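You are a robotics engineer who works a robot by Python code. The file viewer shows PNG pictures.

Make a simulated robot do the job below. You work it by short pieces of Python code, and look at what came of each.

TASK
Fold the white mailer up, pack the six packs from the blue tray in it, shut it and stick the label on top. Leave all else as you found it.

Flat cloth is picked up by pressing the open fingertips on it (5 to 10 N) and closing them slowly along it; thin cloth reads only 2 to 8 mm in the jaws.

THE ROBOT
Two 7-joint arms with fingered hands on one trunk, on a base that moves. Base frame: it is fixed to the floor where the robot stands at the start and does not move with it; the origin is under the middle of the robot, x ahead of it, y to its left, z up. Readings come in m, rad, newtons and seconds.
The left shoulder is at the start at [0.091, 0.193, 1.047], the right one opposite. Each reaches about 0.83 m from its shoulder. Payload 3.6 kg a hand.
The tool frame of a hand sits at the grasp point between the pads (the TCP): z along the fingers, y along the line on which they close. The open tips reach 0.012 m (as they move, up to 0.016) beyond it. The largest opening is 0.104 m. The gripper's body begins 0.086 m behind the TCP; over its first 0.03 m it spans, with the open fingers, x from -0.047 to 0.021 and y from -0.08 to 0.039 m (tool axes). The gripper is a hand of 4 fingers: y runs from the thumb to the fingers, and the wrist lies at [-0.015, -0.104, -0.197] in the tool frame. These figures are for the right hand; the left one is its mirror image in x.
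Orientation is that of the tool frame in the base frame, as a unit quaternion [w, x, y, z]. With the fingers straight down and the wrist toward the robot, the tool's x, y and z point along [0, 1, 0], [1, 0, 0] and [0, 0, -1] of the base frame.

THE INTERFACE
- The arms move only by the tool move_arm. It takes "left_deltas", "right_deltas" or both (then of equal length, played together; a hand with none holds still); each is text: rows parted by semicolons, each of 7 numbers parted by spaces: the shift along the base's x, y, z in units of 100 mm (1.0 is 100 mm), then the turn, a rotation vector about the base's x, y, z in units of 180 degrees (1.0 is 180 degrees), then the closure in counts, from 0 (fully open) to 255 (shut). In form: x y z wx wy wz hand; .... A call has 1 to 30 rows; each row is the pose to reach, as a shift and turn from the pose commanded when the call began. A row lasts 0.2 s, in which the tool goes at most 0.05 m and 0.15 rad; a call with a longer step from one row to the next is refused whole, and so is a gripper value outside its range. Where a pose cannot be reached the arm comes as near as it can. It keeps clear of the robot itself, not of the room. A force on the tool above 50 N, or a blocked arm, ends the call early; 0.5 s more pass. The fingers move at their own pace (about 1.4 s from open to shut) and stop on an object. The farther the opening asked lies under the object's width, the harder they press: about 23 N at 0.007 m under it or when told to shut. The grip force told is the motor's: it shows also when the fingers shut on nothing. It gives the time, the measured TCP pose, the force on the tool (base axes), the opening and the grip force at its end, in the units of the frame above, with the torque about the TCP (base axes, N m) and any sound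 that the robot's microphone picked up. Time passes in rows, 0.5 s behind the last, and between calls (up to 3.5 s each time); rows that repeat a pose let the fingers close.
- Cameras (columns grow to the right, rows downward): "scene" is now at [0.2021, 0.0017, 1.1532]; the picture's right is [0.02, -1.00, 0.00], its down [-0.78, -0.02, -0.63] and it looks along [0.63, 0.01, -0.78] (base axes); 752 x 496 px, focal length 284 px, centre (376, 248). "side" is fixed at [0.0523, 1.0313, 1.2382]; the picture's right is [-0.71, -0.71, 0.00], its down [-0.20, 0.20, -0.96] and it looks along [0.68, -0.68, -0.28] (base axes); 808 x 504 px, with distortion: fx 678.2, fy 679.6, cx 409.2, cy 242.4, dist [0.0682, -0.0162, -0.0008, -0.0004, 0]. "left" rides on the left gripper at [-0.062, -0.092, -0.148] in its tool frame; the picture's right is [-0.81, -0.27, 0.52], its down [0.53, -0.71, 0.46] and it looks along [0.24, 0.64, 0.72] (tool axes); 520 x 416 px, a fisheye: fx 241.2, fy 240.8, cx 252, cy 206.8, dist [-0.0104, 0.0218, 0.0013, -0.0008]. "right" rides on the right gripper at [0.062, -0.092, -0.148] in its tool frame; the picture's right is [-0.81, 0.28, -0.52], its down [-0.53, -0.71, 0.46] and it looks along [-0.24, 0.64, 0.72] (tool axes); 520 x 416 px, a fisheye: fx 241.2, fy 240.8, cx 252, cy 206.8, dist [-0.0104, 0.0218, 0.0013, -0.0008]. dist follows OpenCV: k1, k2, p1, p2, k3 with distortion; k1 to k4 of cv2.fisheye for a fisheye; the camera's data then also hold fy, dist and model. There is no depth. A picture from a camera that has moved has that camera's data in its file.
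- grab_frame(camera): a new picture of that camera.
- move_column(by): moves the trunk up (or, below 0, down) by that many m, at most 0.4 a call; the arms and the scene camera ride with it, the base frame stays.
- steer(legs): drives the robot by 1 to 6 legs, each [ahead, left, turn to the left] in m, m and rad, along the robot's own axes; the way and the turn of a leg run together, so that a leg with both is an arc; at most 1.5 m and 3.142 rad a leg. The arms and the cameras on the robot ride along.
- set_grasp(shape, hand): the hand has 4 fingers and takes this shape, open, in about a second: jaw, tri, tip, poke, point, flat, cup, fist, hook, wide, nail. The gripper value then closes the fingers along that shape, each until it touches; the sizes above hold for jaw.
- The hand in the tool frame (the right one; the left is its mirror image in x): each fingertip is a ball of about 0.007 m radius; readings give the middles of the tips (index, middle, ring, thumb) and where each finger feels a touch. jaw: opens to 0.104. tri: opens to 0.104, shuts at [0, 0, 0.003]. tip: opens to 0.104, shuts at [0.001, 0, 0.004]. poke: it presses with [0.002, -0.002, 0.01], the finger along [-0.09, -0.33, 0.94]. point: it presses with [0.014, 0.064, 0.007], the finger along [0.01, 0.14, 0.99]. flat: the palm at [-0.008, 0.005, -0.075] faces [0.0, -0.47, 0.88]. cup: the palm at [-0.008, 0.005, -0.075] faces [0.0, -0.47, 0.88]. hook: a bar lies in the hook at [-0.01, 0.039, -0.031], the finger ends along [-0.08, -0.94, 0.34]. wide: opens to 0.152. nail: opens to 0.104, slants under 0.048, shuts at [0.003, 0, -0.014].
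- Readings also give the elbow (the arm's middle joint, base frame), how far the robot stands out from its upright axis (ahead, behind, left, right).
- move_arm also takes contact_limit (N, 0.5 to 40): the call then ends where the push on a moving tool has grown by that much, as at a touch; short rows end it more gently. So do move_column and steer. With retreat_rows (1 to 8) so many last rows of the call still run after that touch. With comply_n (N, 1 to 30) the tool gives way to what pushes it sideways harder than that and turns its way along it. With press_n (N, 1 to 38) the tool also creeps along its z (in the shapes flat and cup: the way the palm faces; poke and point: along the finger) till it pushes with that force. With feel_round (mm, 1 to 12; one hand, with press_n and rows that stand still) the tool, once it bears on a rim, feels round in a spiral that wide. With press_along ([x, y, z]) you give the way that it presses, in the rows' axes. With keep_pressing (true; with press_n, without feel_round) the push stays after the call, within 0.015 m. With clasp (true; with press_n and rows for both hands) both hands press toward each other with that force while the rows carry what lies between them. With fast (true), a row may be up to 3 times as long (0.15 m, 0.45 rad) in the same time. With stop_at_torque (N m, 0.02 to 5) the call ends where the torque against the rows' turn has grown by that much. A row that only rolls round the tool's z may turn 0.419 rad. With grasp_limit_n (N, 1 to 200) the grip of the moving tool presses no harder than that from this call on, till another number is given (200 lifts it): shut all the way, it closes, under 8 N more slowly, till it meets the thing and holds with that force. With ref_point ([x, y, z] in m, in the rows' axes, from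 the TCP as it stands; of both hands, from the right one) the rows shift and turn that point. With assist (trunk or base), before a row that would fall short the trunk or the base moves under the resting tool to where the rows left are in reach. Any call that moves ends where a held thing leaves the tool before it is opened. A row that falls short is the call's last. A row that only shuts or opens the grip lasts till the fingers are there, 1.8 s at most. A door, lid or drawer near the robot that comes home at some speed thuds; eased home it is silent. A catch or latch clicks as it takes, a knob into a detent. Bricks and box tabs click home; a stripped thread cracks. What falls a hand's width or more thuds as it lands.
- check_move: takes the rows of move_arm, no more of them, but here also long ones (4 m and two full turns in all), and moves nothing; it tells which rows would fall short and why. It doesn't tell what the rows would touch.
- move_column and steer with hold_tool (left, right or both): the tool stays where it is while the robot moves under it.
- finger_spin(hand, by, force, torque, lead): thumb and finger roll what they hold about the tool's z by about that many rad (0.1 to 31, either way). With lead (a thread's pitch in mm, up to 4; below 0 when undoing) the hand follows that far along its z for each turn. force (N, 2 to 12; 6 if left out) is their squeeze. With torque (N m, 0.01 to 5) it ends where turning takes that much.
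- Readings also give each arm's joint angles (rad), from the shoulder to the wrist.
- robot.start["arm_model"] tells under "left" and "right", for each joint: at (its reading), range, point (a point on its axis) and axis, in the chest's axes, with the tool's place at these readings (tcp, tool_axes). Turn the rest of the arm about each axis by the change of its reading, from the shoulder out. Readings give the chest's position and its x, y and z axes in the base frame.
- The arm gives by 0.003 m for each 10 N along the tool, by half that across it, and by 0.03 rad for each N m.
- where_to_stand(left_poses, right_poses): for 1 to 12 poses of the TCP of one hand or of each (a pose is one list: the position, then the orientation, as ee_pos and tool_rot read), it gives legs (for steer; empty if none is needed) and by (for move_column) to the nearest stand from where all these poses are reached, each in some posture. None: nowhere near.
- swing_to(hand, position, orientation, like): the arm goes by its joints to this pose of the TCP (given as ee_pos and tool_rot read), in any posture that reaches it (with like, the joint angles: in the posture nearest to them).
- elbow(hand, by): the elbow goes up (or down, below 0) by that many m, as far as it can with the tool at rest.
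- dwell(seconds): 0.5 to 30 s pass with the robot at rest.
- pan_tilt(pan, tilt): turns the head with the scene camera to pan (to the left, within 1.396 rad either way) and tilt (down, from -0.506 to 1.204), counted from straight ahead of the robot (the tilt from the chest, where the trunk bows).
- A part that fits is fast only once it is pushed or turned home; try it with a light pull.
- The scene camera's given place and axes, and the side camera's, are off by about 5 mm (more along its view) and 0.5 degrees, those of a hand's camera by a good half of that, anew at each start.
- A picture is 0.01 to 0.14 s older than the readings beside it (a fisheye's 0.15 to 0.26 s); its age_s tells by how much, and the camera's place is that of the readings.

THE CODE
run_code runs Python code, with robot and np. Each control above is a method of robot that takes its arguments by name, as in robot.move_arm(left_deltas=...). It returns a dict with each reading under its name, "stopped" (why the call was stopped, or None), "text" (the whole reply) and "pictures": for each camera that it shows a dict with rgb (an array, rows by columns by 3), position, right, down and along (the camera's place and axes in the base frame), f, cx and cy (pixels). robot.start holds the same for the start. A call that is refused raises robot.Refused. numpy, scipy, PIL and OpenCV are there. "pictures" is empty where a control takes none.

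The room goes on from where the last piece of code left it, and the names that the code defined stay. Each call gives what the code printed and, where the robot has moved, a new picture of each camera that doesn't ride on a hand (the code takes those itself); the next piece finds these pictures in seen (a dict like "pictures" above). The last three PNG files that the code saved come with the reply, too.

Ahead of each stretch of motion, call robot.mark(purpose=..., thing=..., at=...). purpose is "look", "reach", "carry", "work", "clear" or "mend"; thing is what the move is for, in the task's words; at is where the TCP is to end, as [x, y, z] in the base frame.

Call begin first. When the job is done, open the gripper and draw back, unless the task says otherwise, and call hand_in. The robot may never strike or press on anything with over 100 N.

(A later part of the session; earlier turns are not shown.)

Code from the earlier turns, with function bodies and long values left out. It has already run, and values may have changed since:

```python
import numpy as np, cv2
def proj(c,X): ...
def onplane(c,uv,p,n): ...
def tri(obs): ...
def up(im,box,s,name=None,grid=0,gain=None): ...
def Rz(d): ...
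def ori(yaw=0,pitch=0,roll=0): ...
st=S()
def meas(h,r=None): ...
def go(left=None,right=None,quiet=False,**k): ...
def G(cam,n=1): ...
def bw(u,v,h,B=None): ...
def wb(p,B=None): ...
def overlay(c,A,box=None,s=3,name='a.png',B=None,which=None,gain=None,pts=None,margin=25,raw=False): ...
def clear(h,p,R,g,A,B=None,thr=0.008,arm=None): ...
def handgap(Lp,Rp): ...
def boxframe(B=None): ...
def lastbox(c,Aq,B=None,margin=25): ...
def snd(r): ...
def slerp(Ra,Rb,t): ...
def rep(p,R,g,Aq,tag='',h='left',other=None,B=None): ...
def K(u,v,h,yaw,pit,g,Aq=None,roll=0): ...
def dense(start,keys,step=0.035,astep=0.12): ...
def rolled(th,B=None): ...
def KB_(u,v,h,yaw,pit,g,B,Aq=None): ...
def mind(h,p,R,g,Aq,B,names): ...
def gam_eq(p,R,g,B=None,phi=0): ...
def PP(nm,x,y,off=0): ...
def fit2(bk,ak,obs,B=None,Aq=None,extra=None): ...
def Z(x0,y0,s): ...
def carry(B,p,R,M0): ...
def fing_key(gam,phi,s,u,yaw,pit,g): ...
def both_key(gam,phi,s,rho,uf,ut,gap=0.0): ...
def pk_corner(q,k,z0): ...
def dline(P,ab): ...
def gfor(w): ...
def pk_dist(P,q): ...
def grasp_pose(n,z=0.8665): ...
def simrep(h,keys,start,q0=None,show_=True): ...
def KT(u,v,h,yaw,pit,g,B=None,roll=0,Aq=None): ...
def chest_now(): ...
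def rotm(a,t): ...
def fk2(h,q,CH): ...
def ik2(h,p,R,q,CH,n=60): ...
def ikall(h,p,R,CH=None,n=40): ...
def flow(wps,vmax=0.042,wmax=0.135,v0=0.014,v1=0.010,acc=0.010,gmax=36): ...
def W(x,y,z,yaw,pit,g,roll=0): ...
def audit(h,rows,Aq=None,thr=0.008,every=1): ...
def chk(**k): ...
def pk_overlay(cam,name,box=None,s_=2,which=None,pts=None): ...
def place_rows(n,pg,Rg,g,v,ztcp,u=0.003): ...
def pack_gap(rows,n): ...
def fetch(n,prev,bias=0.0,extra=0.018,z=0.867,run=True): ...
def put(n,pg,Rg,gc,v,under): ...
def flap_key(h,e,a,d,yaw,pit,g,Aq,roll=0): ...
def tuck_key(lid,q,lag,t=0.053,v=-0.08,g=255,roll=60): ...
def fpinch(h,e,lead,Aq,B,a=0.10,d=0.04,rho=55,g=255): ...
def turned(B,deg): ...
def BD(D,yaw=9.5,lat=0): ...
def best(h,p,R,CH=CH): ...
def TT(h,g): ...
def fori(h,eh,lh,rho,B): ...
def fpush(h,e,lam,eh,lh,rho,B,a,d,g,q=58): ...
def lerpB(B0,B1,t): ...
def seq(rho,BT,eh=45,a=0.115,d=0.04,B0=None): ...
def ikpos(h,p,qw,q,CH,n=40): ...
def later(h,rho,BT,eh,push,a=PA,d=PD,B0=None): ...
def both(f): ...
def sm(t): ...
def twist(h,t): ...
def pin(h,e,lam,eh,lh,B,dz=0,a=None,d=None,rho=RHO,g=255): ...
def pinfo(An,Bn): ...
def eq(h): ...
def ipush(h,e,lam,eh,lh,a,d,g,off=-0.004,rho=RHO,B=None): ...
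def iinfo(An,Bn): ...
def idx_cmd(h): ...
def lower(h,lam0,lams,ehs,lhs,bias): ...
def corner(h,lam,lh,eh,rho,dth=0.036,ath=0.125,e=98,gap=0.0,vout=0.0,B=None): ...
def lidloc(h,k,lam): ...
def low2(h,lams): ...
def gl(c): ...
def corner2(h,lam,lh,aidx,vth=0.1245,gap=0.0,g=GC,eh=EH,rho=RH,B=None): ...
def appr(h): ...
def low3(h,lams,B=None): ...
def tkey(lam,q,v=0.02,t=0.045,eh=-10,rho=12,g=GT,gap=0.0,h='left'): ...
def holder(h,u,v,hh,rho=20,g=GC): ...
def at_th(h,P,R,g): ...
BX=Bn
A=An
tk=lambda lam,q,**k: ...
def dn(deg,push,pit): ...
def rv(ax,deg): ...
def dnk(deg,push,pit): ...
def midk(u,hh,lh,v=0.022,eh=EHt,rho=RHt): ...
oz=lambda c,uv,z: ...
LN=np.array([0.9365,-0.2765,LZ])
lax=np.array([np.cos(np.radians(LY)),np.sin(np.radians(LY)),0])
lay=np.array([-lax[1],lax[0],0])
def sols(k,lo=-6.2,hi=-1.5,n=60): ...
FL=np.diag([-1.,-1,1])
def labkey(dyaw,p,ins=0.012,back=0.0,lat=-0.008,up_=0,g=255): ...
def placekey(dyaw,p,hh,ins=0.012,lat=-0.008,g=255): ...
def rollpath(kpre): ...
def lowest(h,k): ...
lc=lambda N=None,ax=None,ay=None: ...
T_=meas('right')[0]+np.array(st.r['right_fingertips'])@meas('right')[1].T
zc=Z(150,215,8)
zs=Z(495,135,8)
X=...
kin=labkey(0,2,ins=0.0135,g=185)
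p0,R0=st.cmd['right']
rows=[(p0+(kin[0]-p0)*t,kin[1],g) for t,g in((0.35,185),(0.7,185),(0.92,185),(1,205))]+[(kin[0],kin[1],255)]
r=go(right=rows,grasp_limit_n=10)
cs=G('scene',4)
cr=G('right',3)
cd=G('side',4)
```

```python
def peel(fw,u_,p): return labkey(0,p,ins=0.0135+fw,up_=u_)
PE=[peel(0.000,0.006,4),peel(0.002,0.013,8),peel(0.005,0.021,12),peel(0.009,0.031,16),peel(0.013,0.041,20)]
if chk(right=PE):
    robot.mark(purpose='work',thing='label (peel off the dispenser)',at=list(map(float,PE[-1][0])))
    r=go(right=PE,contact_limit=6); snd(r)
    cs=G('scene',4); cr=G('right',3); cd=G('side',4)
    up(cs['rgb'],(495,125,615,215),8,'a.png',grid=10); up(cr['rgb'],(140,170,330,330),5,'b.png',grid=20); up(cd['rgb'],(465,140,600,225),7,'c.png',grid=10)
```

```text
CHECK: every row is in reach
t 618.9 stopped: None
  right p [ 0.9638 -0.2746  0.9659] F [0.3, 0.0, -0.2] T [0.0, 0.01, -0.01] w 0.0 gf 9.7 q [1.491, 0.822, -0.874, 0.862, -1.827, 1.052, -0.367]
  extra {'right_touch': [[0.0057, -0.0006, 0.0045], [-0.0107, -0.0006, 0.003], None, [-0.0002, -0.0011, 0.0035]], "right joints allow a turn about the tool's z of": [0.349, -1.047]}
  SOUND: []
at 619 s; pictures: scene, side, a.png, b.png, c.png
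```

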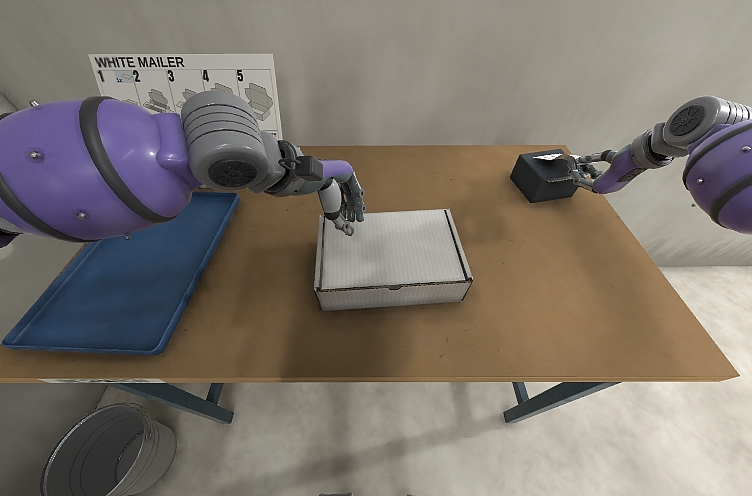

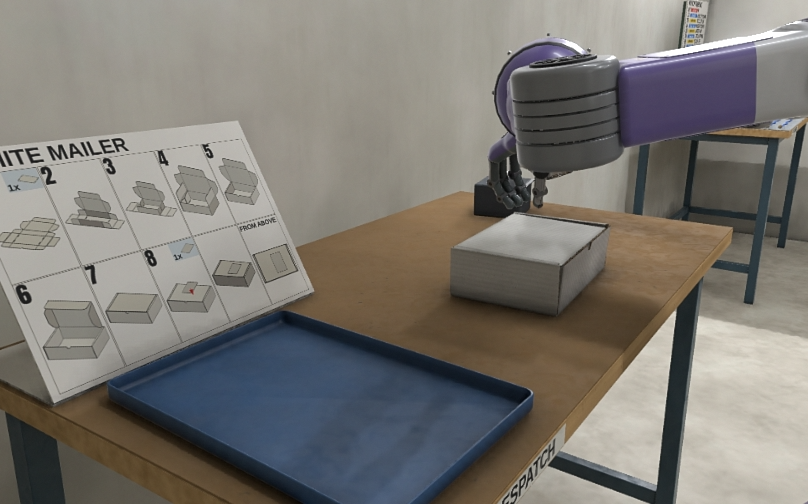

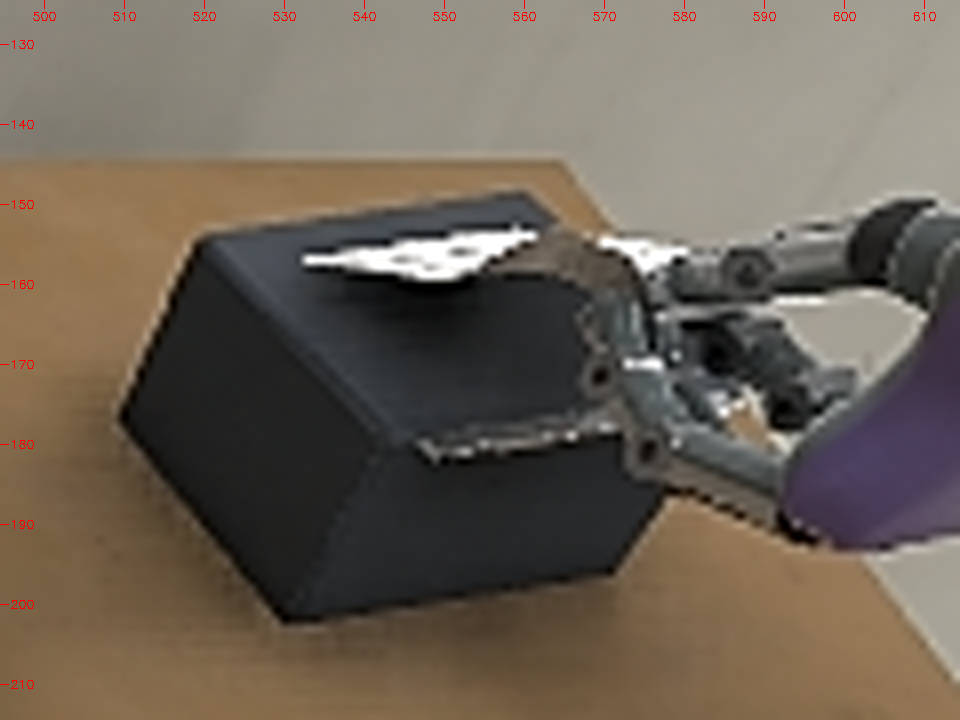

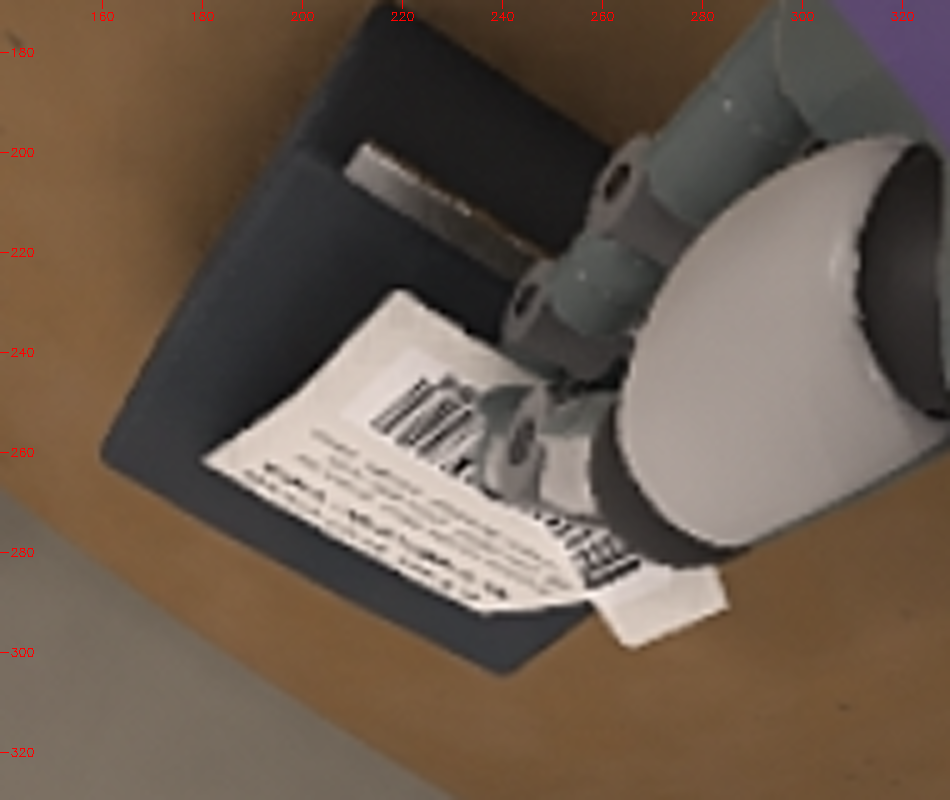

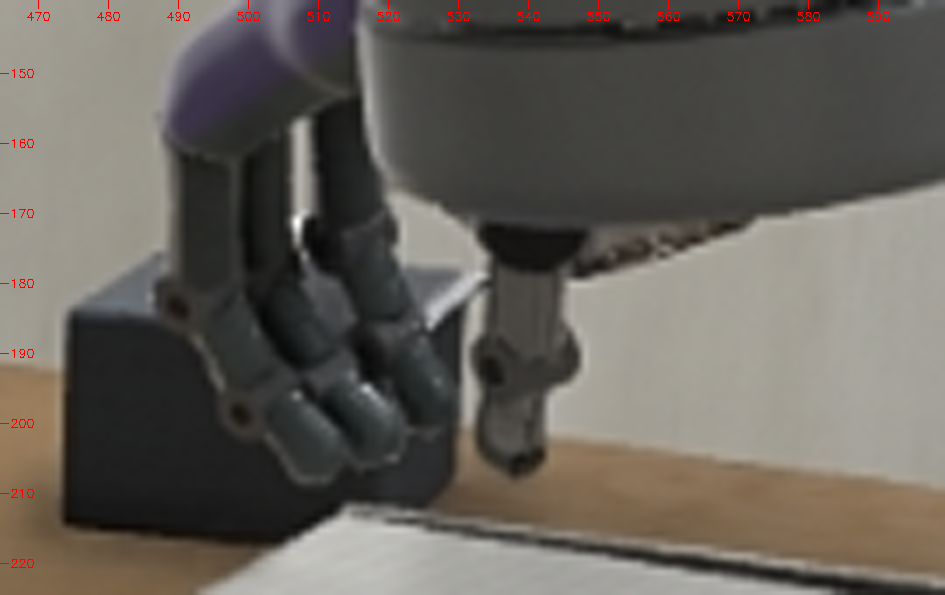

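```python
PE=[peel(0.017,0.052,21),peel(0.019,0.065,21),peel(0.018,0.080,20),peel(0.012,0.095,19),peel(0.002,0.108,18)]
if chk(right=PE):
    robot.mark(purpose='work',thing='label (peel off the dispenser)',at=list(map(float,PE[-1][0])))
    r=go(right=PE,contact_limit=5); snd(r)
    cs=G('scene',4); cr=G('right',3); cd=G('side',4)
    up(cs['rgb'],(505,105,635,205),8,'a.png',grid=10); up(cr['rgb'],(140,170,330,330),5,'b.png',grid=20); up(cd['rgb'],(455,120,600,225),7,'c.png',grid=10)
```

```text
CHECK: every row is in reach
t 622.2 stopped: None
  right p [ 0.9504 -0.2798  1.0332] F [0.6, -0.7, 0.7] T [-0.04, 0.01, 0.02] w 0.0 gf 10.2 q [1.541, 0.925, -0.859, 1.038, -1.824, 1.15, -0.264]
  extra {'right_touch': [[0.0054, -0.0006, 0.0046], [-0.0108, -0.0007, 0.0033], None, [0.0005, -0.0016, 0.0028]], "right joints allow a turn about the tool's z of": [0.698, -1.222]}
  SOUND: []
at 622 s; pictures: scene, side, a.png, b.png, c.png
```

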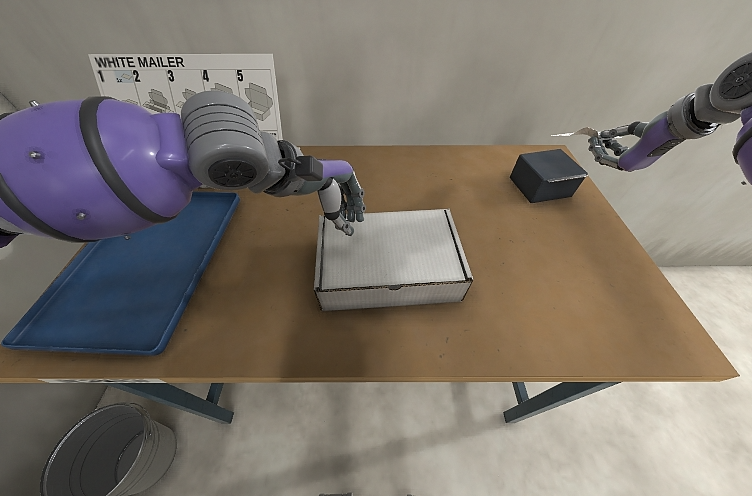

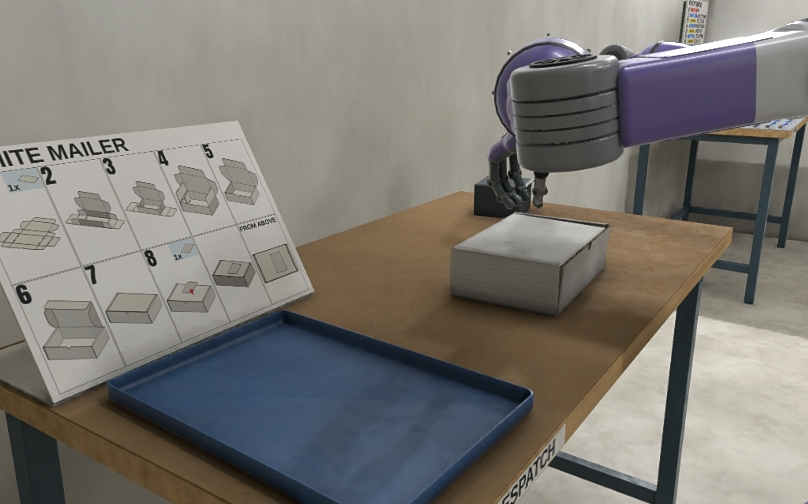

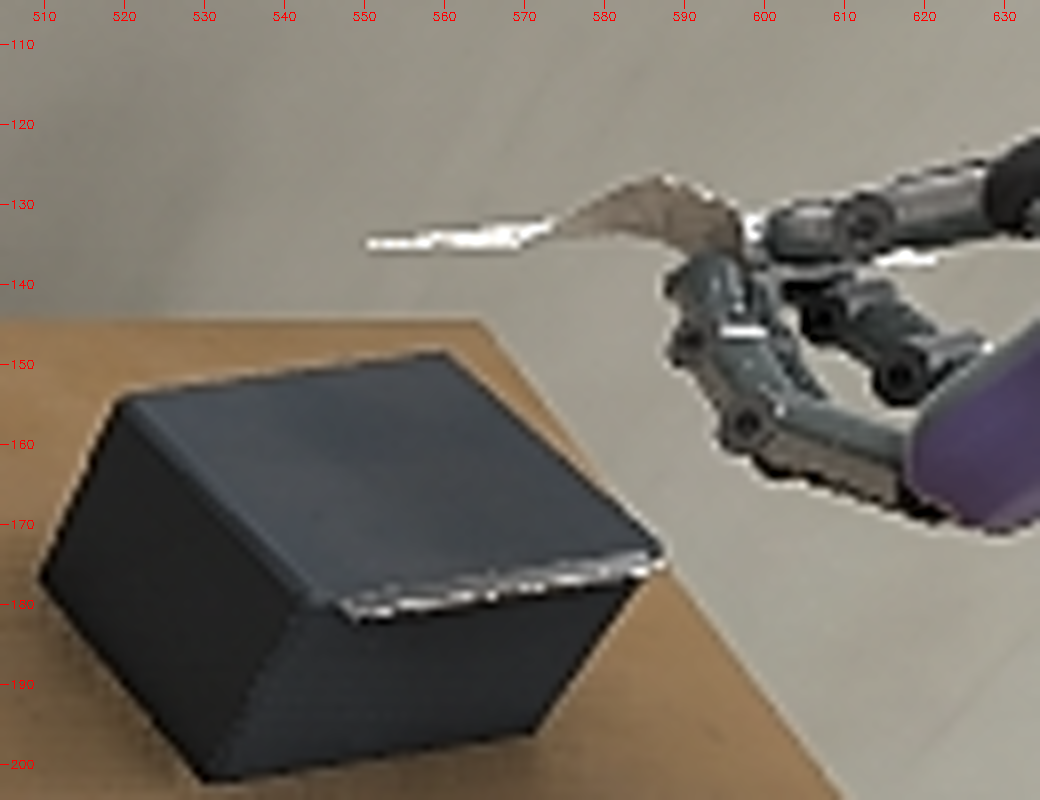

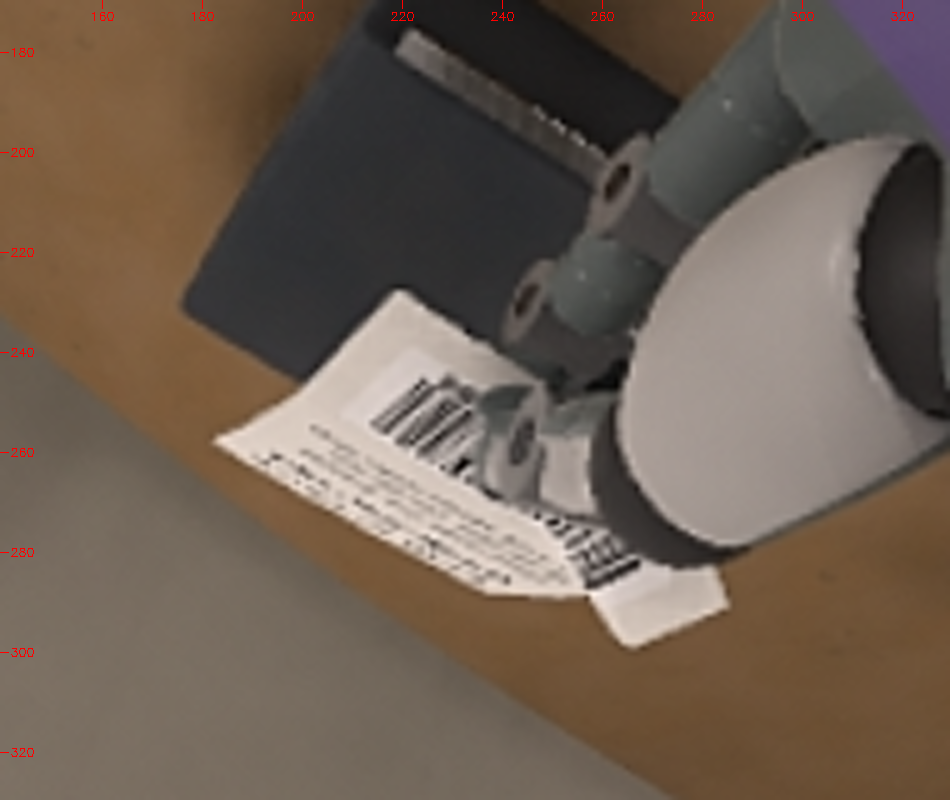

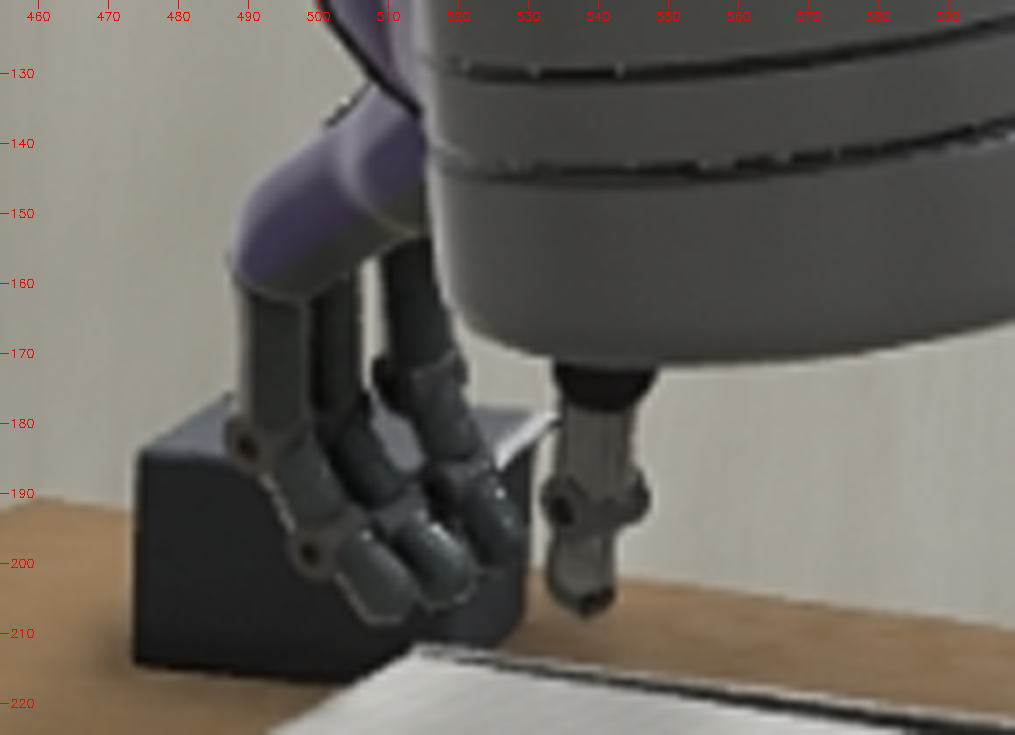

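```python
zc=Z(140,170,5); zs=Z(505,105,8); pm,Rm_=meas('right')
X,res=tri([(cr,zc(487,596)),(cs,zs(366,245))]); FLt=Rm_.T@(X-pm); print('far left in tool',FLt.round(4),res)
def on_sphere(c,uv,P,r_):
    o=np.array(c['position']); d=oz(c,uv,0.9)-o; d/=np.linalg.norm(d); b=(P-o)@d; q=r_**2-(np.linalg.norm(P-o)**2-b*b); return o+d*(b+np.sqrt(max(q,0)))
Xr=on_sphere(cr,zc(213,440),pm+Rm_@[0.030,0,-0.008],0.1165); FRt=Rm_.T@(Xr-pm); print('far right in tool',FRt.round(4),np.linalg.norm(FRt-FLt))
for nm_,uv in(('ringDIP',(690,345)),('ringPIP',(745,425)),('ring knuckle low',(925,518)),('back of hand low',(1000,533))):
    Y=np.ravel(onplane(cs,zs(*uv),pm+Rm_@[-0.034,0,0],Rm_[:,0])); print(nm_,(Rm_.T@(Y-pm)).round(4))
cs2=G('scene',6); overlay(cs2,A,name='a.png',s=5); print(lastbox(cs2,A))
cl=G('left',3); overlay(cl,A,name='b.png',s=2); print(lastbox(cl,A))
```

```text
far left in tool [-0.0402  0.0084  0.0999] [array([ 0.3, -0.8]), array([-0. , -0.4])]
far right in tool [0.0331 0.0117 0.1079] 0.07373638981993601
ringDIP [-0.034   0.0125 -0.009 ]
ringPIP [-0.034   0.0263 -0.0313]
ring knuckle low [-0.034   0.0333 -0.0832]
back of hand low [-0.034   0.0313 -0.1005]
(290, 183)
(152, 120)
at 622 s; pictures: a.png, b.png
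```

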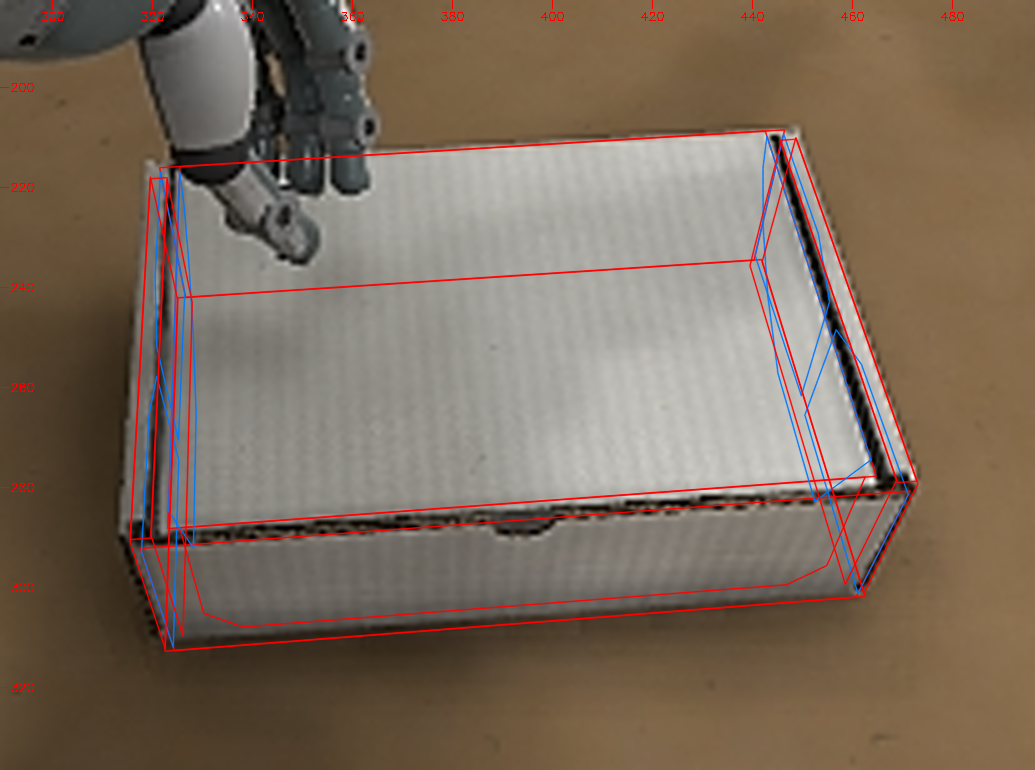

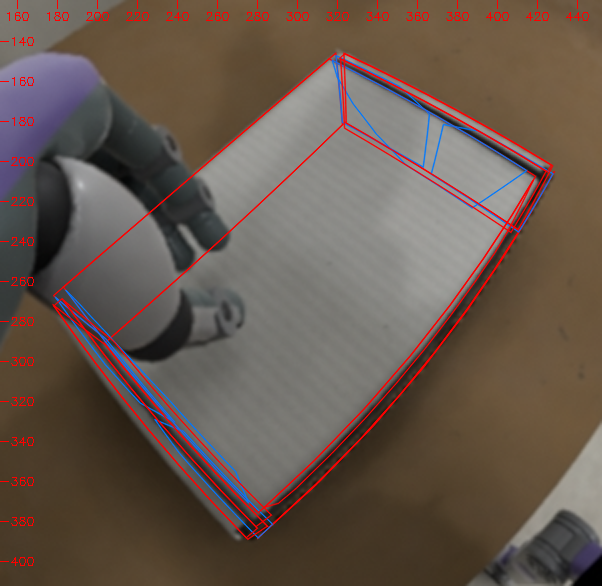

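```python
BX['cx']+=0.001; BX['cy']+=0.0015; BX['yaw']=15.4; yb=15.4; Bb=boxframe(BX)[:3,:3]
def plk(u,v,hh,p,dy=0,g=255): return bw(u,v,hh),ori(yb+dy,90-p,0)@FL,g
hov=plk(-0.039,-0.028,0.136,15); p0,R0=st.cmd['right']
CA=flow([(p0,R0,255),(np.array([0.86,-0.20,1.04]),slerp(R0,hov[1],0.3),255),(np.array([0.72,-0.02,1.025]),slerp(R0,hov[1],0.8),255),hov],vmax=0.036,v0=0.008,v1=0.006,acc=0.007)
Lk=(*st.cmd['left'],215); print(len(CA),[float(handgap(Lk,k)[0]) for k in CA[-5:]],handgap(Lk,hov))
print([wb(k[0]+k[1]@FLt).round(3).tolist() for k in CA[-6:]])
if chk(right=CA+[plk(-0.039,-0.028,0.109,15),plk(-0.085,-0.028,0.118,15)]):
    robot.mark(purpose='carry',thing='label',at=list(map(float,hov[0])))
    r=go(right=CA); snd(r)
    cs=G('scene',4); cr=G('right',3); cl=G('left',3)
    pm,Rm_=meas('right'); pts_=[pm+Rm_@FLt,pm+Rm_@FRt]
    up(cs['rgb'],(310,180,490,330),6,'a.png',grid=10); up(cr['rgb'],(120,150,330,340),5,'b.png',grid=20); up(cl['rgb'],(230,130,480,380),4,'c.png',grid=20)
    print([proj(c_,np.array(pts_)).round(1).tolist() for c_ in(cs,cr,cl)])
```

```text
18 [0.09, 0.076, 0.067, 0.062, 0.059] (np.float64(0.059), 'index', 'ring')
[[0.082, -0.056, 0.13], [0.074, -0.035, 0.122], [0.067, -0.018, 0.115], [0.062, -0.005, 0.109], [0.058, 0.005, 0.105], [0.055, 0.012, 0.102]]
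CHECK: every row is in reach
t 626.2 stopped: None
  right p [0.6502 0.0725 0.9888] F [0.5, 0.2, -0.8] T [0.0, 0.01, 0.0] w 0.0 gf 9.9 q [1.457, 0.538, -1.417, 2.346, -2.658, 1.77, 1.478]
  extra {'right_touch': [[0.006, -0.0014, 0.0041], [-0.0109, -0.0008, 0.0032], None, [-0.0005, -0.0011, 0.0027]], "right joints allow a turn about the tool's z of": [2.967, -1.745]}
  SOUND: []
[[[380.1, 214.6], [417.0, 211.9]], [[236.4, 286.7], [181.2, 256.3]], [[262.1, 206.5], [301.6, 169.4]]]
at 626 s; pictures: scene, side, a.png, b.png, c.png
```

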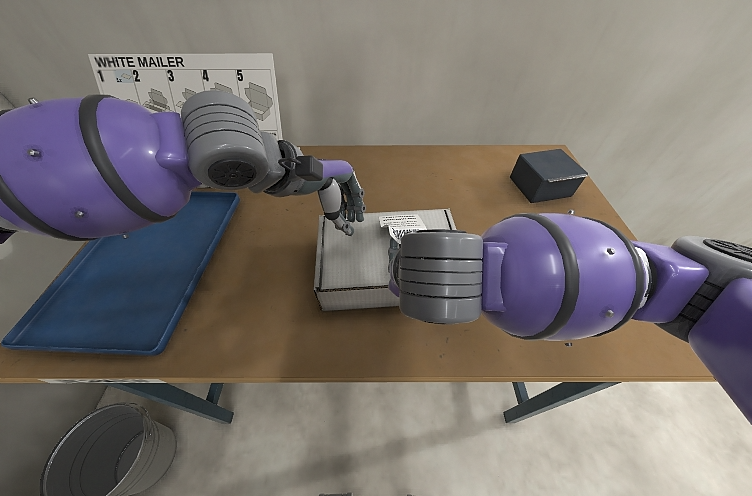

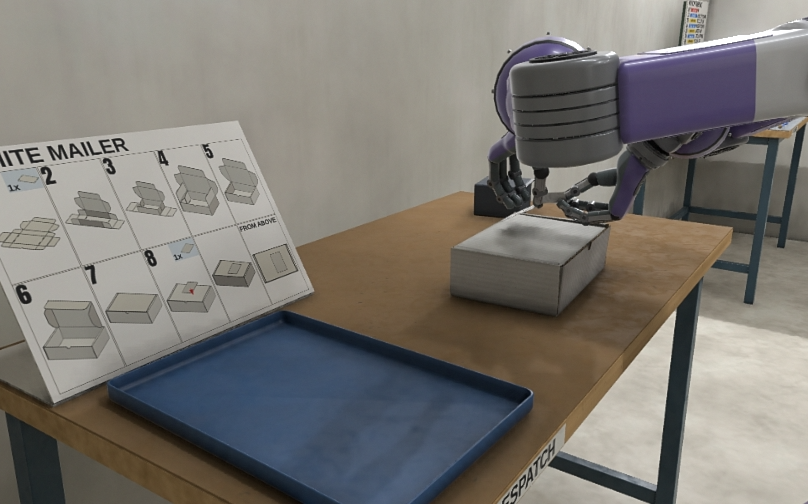

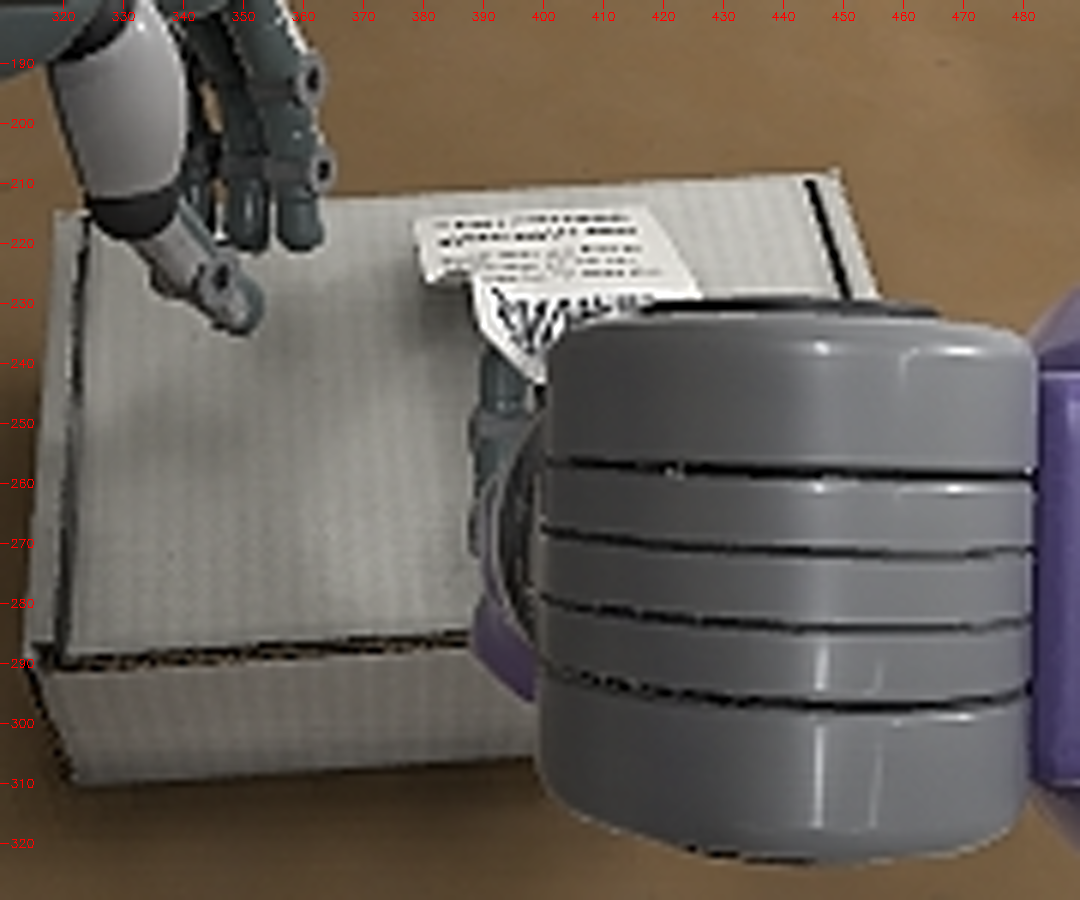

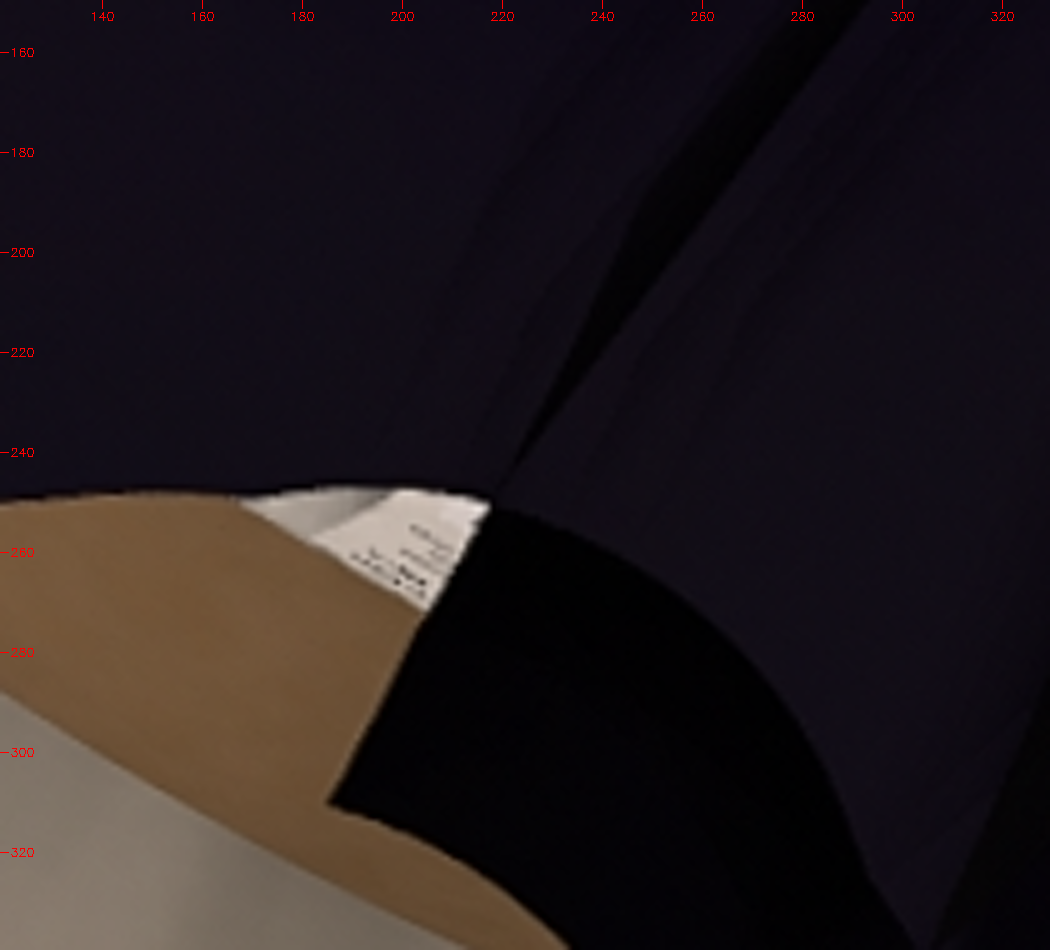

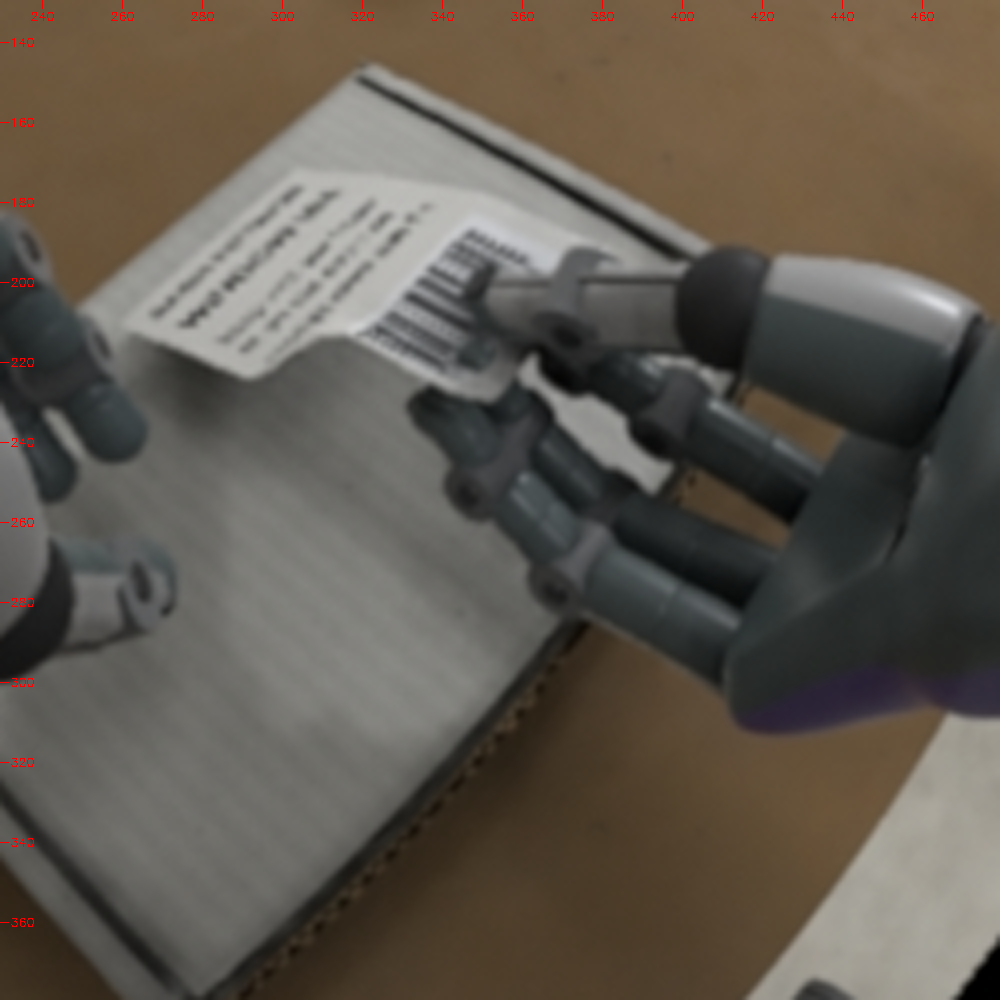

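```python
zs=Z(310,180,6); zl=Z(230,130,4)
F1,r1=tri([(cs,zs(414,219)),(cl,zl(122,328))]); F2,r2=tri([(cs,zs(646,204)),(cl,zl(295,167))])
print(wb(F1).round(4),wb(F2).round(4),np.round(r1,1),np.round(r2,1),np.linalg.norm(F1-F2))
d_=wb(F1)-wb(F2); print('yaw of far edge',np.degrees(np.arctan2(-d_[0],d_[1])))
for nm_,a_,b_ in(('back right',(838,171),(370,62)),):
    X,r_=tri([(cs,zs(*a_)),(cl,zl(*b_))]); print(nm_,wb(X).round(4),np.round(r_,1))
for nm_,a_ in(('back left',(56,211)),('front left',(24,655)),('back right',(838,171))): print(nm_,wb(oz(cs,zs(*a_),0.852+0.0805)).round(4))
print(wb(pm).round(4))
cd=G('side',6); up(cd['rgb'],(490,165,640,250),7,'a.png',grid=10)
```

```text
[0.0575 0.015  0.0975] [ 0.0601 -0.0617  0.0964] [[-0.2  0.3]
 [ 0.  -0.6]] [[-0.  0.]
 [ 0.  0.]] 0.07666492067053399
yaw of far edge 1.9435847773303236
back right [ 0.0879 -0.1355  0.0778] [[-0.2  0.5]
 [-0.2 -0.7]]
back left [0.089  0.1334 0.0805]
front left [-0.0844  0.1342  0.0805]
back right [ 0.0867 -0.135   0.0805]
[-0.0388 -0.0287  0.1368]
at 626 s; pictures: a.png
```

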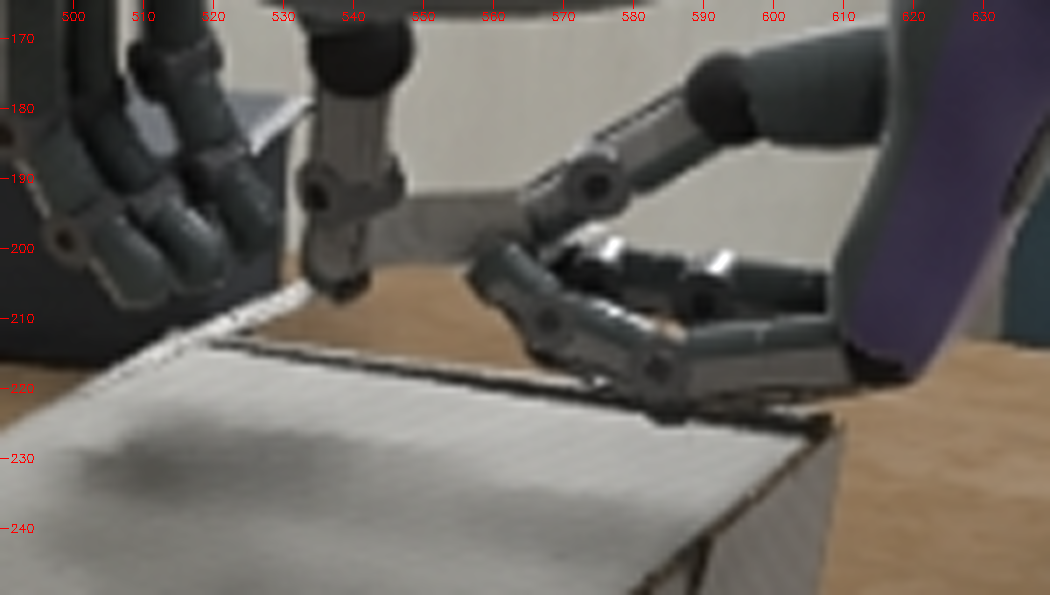

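```python
p0,R0=st.cmd['right']; Fc=(F1+F2)/2; tgt=Bb@np.array([0.0615-wb(Fc)[0],-0.022-wb(Fc)[1],0])
def setdown(t,dz): 
    Q=Rz(-2.2*t); return Fc+Q@(p0-Fc)+tgt*t+[0,0,-dz],Q@R0,255
SD=[setdown(0.4,0.004),setdown(0.8,0.010),setdown(1,0.016),setdown(1,0.020),setdown(1,0.0225)]
GP=240.
def presskey(u,v,hh,eh=-25,rho=9,lh=1,g=GP):
    R=fori('left',eh,lh,rho,BX); return bw(u,v,hh)-R@TT('left',g)[1],R,g
pl0,Rl0=st.cmd['left']; k1=presskey(0.050,-0.020,0.0865)
LD=flow([(pl0,Rl0,215),presskey(0.035,0.015,0.135,rho=13),presskey(0.049,-0.016,0.108),k1],vmax=0.025,v0=0.008,v1=0.004)
LD=[(p,R,GP) for p,R,g in LD]
for i,k in enumerate(LD): print([wb(x).round(3).tolist() for x in (k[0]+TT('left',GP)@k[1].T)],handgap(k,SD[min(i,4)]))
print(wb(SD[-1][0]).round(4),clear('right',*SD[-1],A,thr=0.02))
n_=len(LD); chk(left=LD,right=SD+[SD[-1]]*(n_-5))
```

```text
[[0.005, 0.044, 0.152], [0.012, 0.058, 0.147], [0.02, 0.073, 0.146], [-0.011, 0.058, 0.152]] (np.float64(0.054), 'index', 'ring')
[[0.014, 0.027, 0.149], [0.021, 0.042, 0.144], [0.029, 0.056, 0.144], [-0.002, 0.041, 0.149]] (np.float64(0.047), 'thumb', 'ring')
[[0.024, 0.008, 0.142], [0.031, 0.023, 0.138], [0.039, 0.037, 0.138], [0.008, 0.022, 0.142]] (np.float64(0.043), 'thumb', 'ring')
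[[0.033, -0.011, 0.133], [0.04, 0.004, 0.129], [0.048, 0.019, 0.13], [0.017, 0.004, 0.133]] (np.float64(0.042), 'thumb', 'thumb')
[[0.04, -0.026, 0.12], [0.047, -0.011, 0.117], [0.055, 0.004, 0.118], [0.023, -0.011, 0.121]] (np.float64(0.042), 'thumb', 'thumb')
[[0.042, -0.033, 0.106], [0.049, -0.017, 0.103], [0.057, -0.003, 0.104], [0.026, -0.018, 0.107]] (np.float64(0.043), 'thumb', 'thumb')
[[0.043, -0.035, 0.095], [0.05, -0.02, 0.093], [0.058, -0.005, 0.094], [0.026, -0.02, 0.096]] (np.float64(0.04), 'thumb', 'thumb')
[[0.043, -0.035, 0.089], [0.05, -0.02, 0.086], [0.058, -0.005, 0.088], [0.027, -0.021, 0.09]] (np.float64(0.039), 'thumb', 'thumb')
[-0.0364 -0.0229  0.1135] index/f:18 middle/f:18 ring/f:18
CHECK: every row is in reach
at 626 s; pictures: scene, side
```

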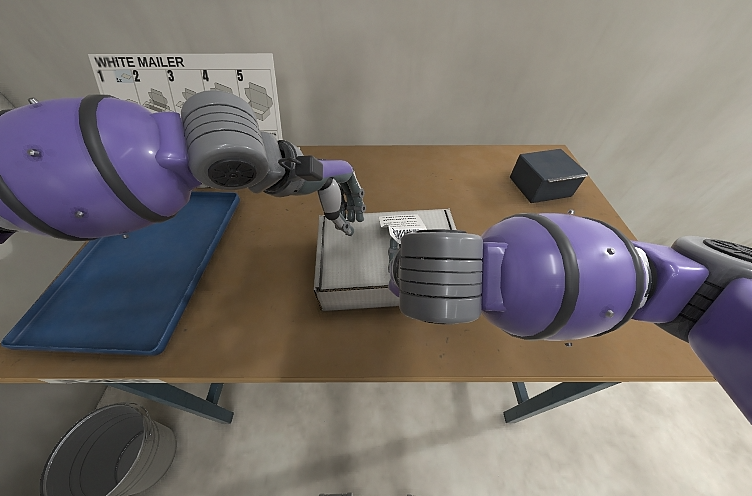

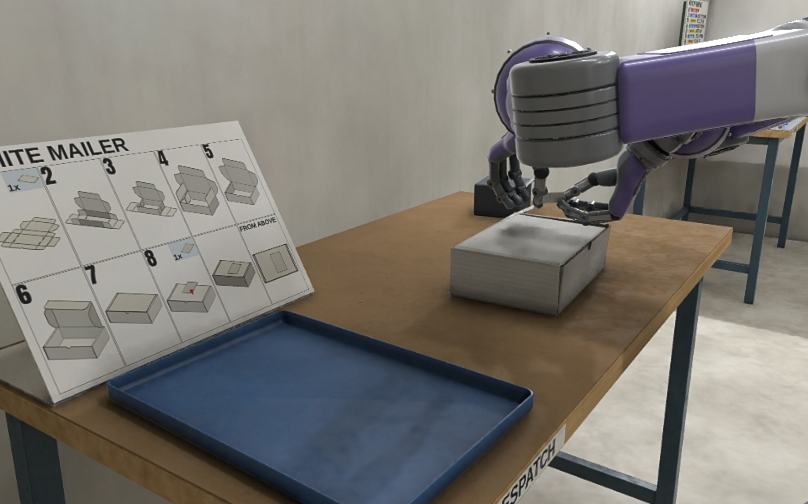

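```python
LD2=LD+[presskey(0.050,-0.020,0.084)]
robot.mark(purpose='carry',thing='label (set on the lid, left fingers hold its far end)',at=list(map(float,SD[-1][0])))
r=go(left=LD2,right=SD+[SD[-1]]*(len(LD2)-5)); snd(r)
print([wb(x).round(4).tolist() for x in meas('left')[0]+np.array(st.r['left_fingertips'])@meas('left')[1].T])
cs=G('scene',4); cl=G('left',3); cd=G('side',4)
up(cs['rgb'],(310,180,490,330),6,'a.png',grid=10); up(cd['rgb'],(480,165,640,260),7,'b.png',grid=10); up(cl['rgb'],(180,130,480,416),3,'c.png',grid=20)
```

```text
t 628.4 stopped: None
  left p [0.723  0.0949 0.9424] F [1.1, 0.5, 7.8] T [0.16, -0.09, -0.01] w 0.0074 gf 0.1 q [1.712, 0.49, -1.524, 1.765, 0.871, -1.072, 1.122]
  right p [0.6513 0.08   0.9661] F [0.4, 0.4, -1.2] T [-0.01, 0.02, 0.0] w 0.0 gf 9.9 q [1.529, 0.511, -1.564, 2.288, -2.667, 1.714, 1.602]
  extra {'left_touch': [None, [0.0145, 0.0055, 0.0101], [0.0315, 0.0084, 0.0073], None], 'right_touch': [[0.006, -0.0014, 0.0037], [-0.0108, -0.0007, 0.004], None, [0.0002, -0.0003, 0.0031]], "left joints allow a turn about the tool's z of": [2.094, -2.269], "right joints allow a turn about the tool's z of": [2.967, -1.571]}
  SOUND: []
[[0.0433, -0.0364, 0.0875], [0.0492, -0.0201, 0.0864], [0.0581, -0.0067, 0.0858], [0.0273, -0.0213, 0.0872]]
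at 628 s; pictures: scene, side, a.png, b.png, c.png
```

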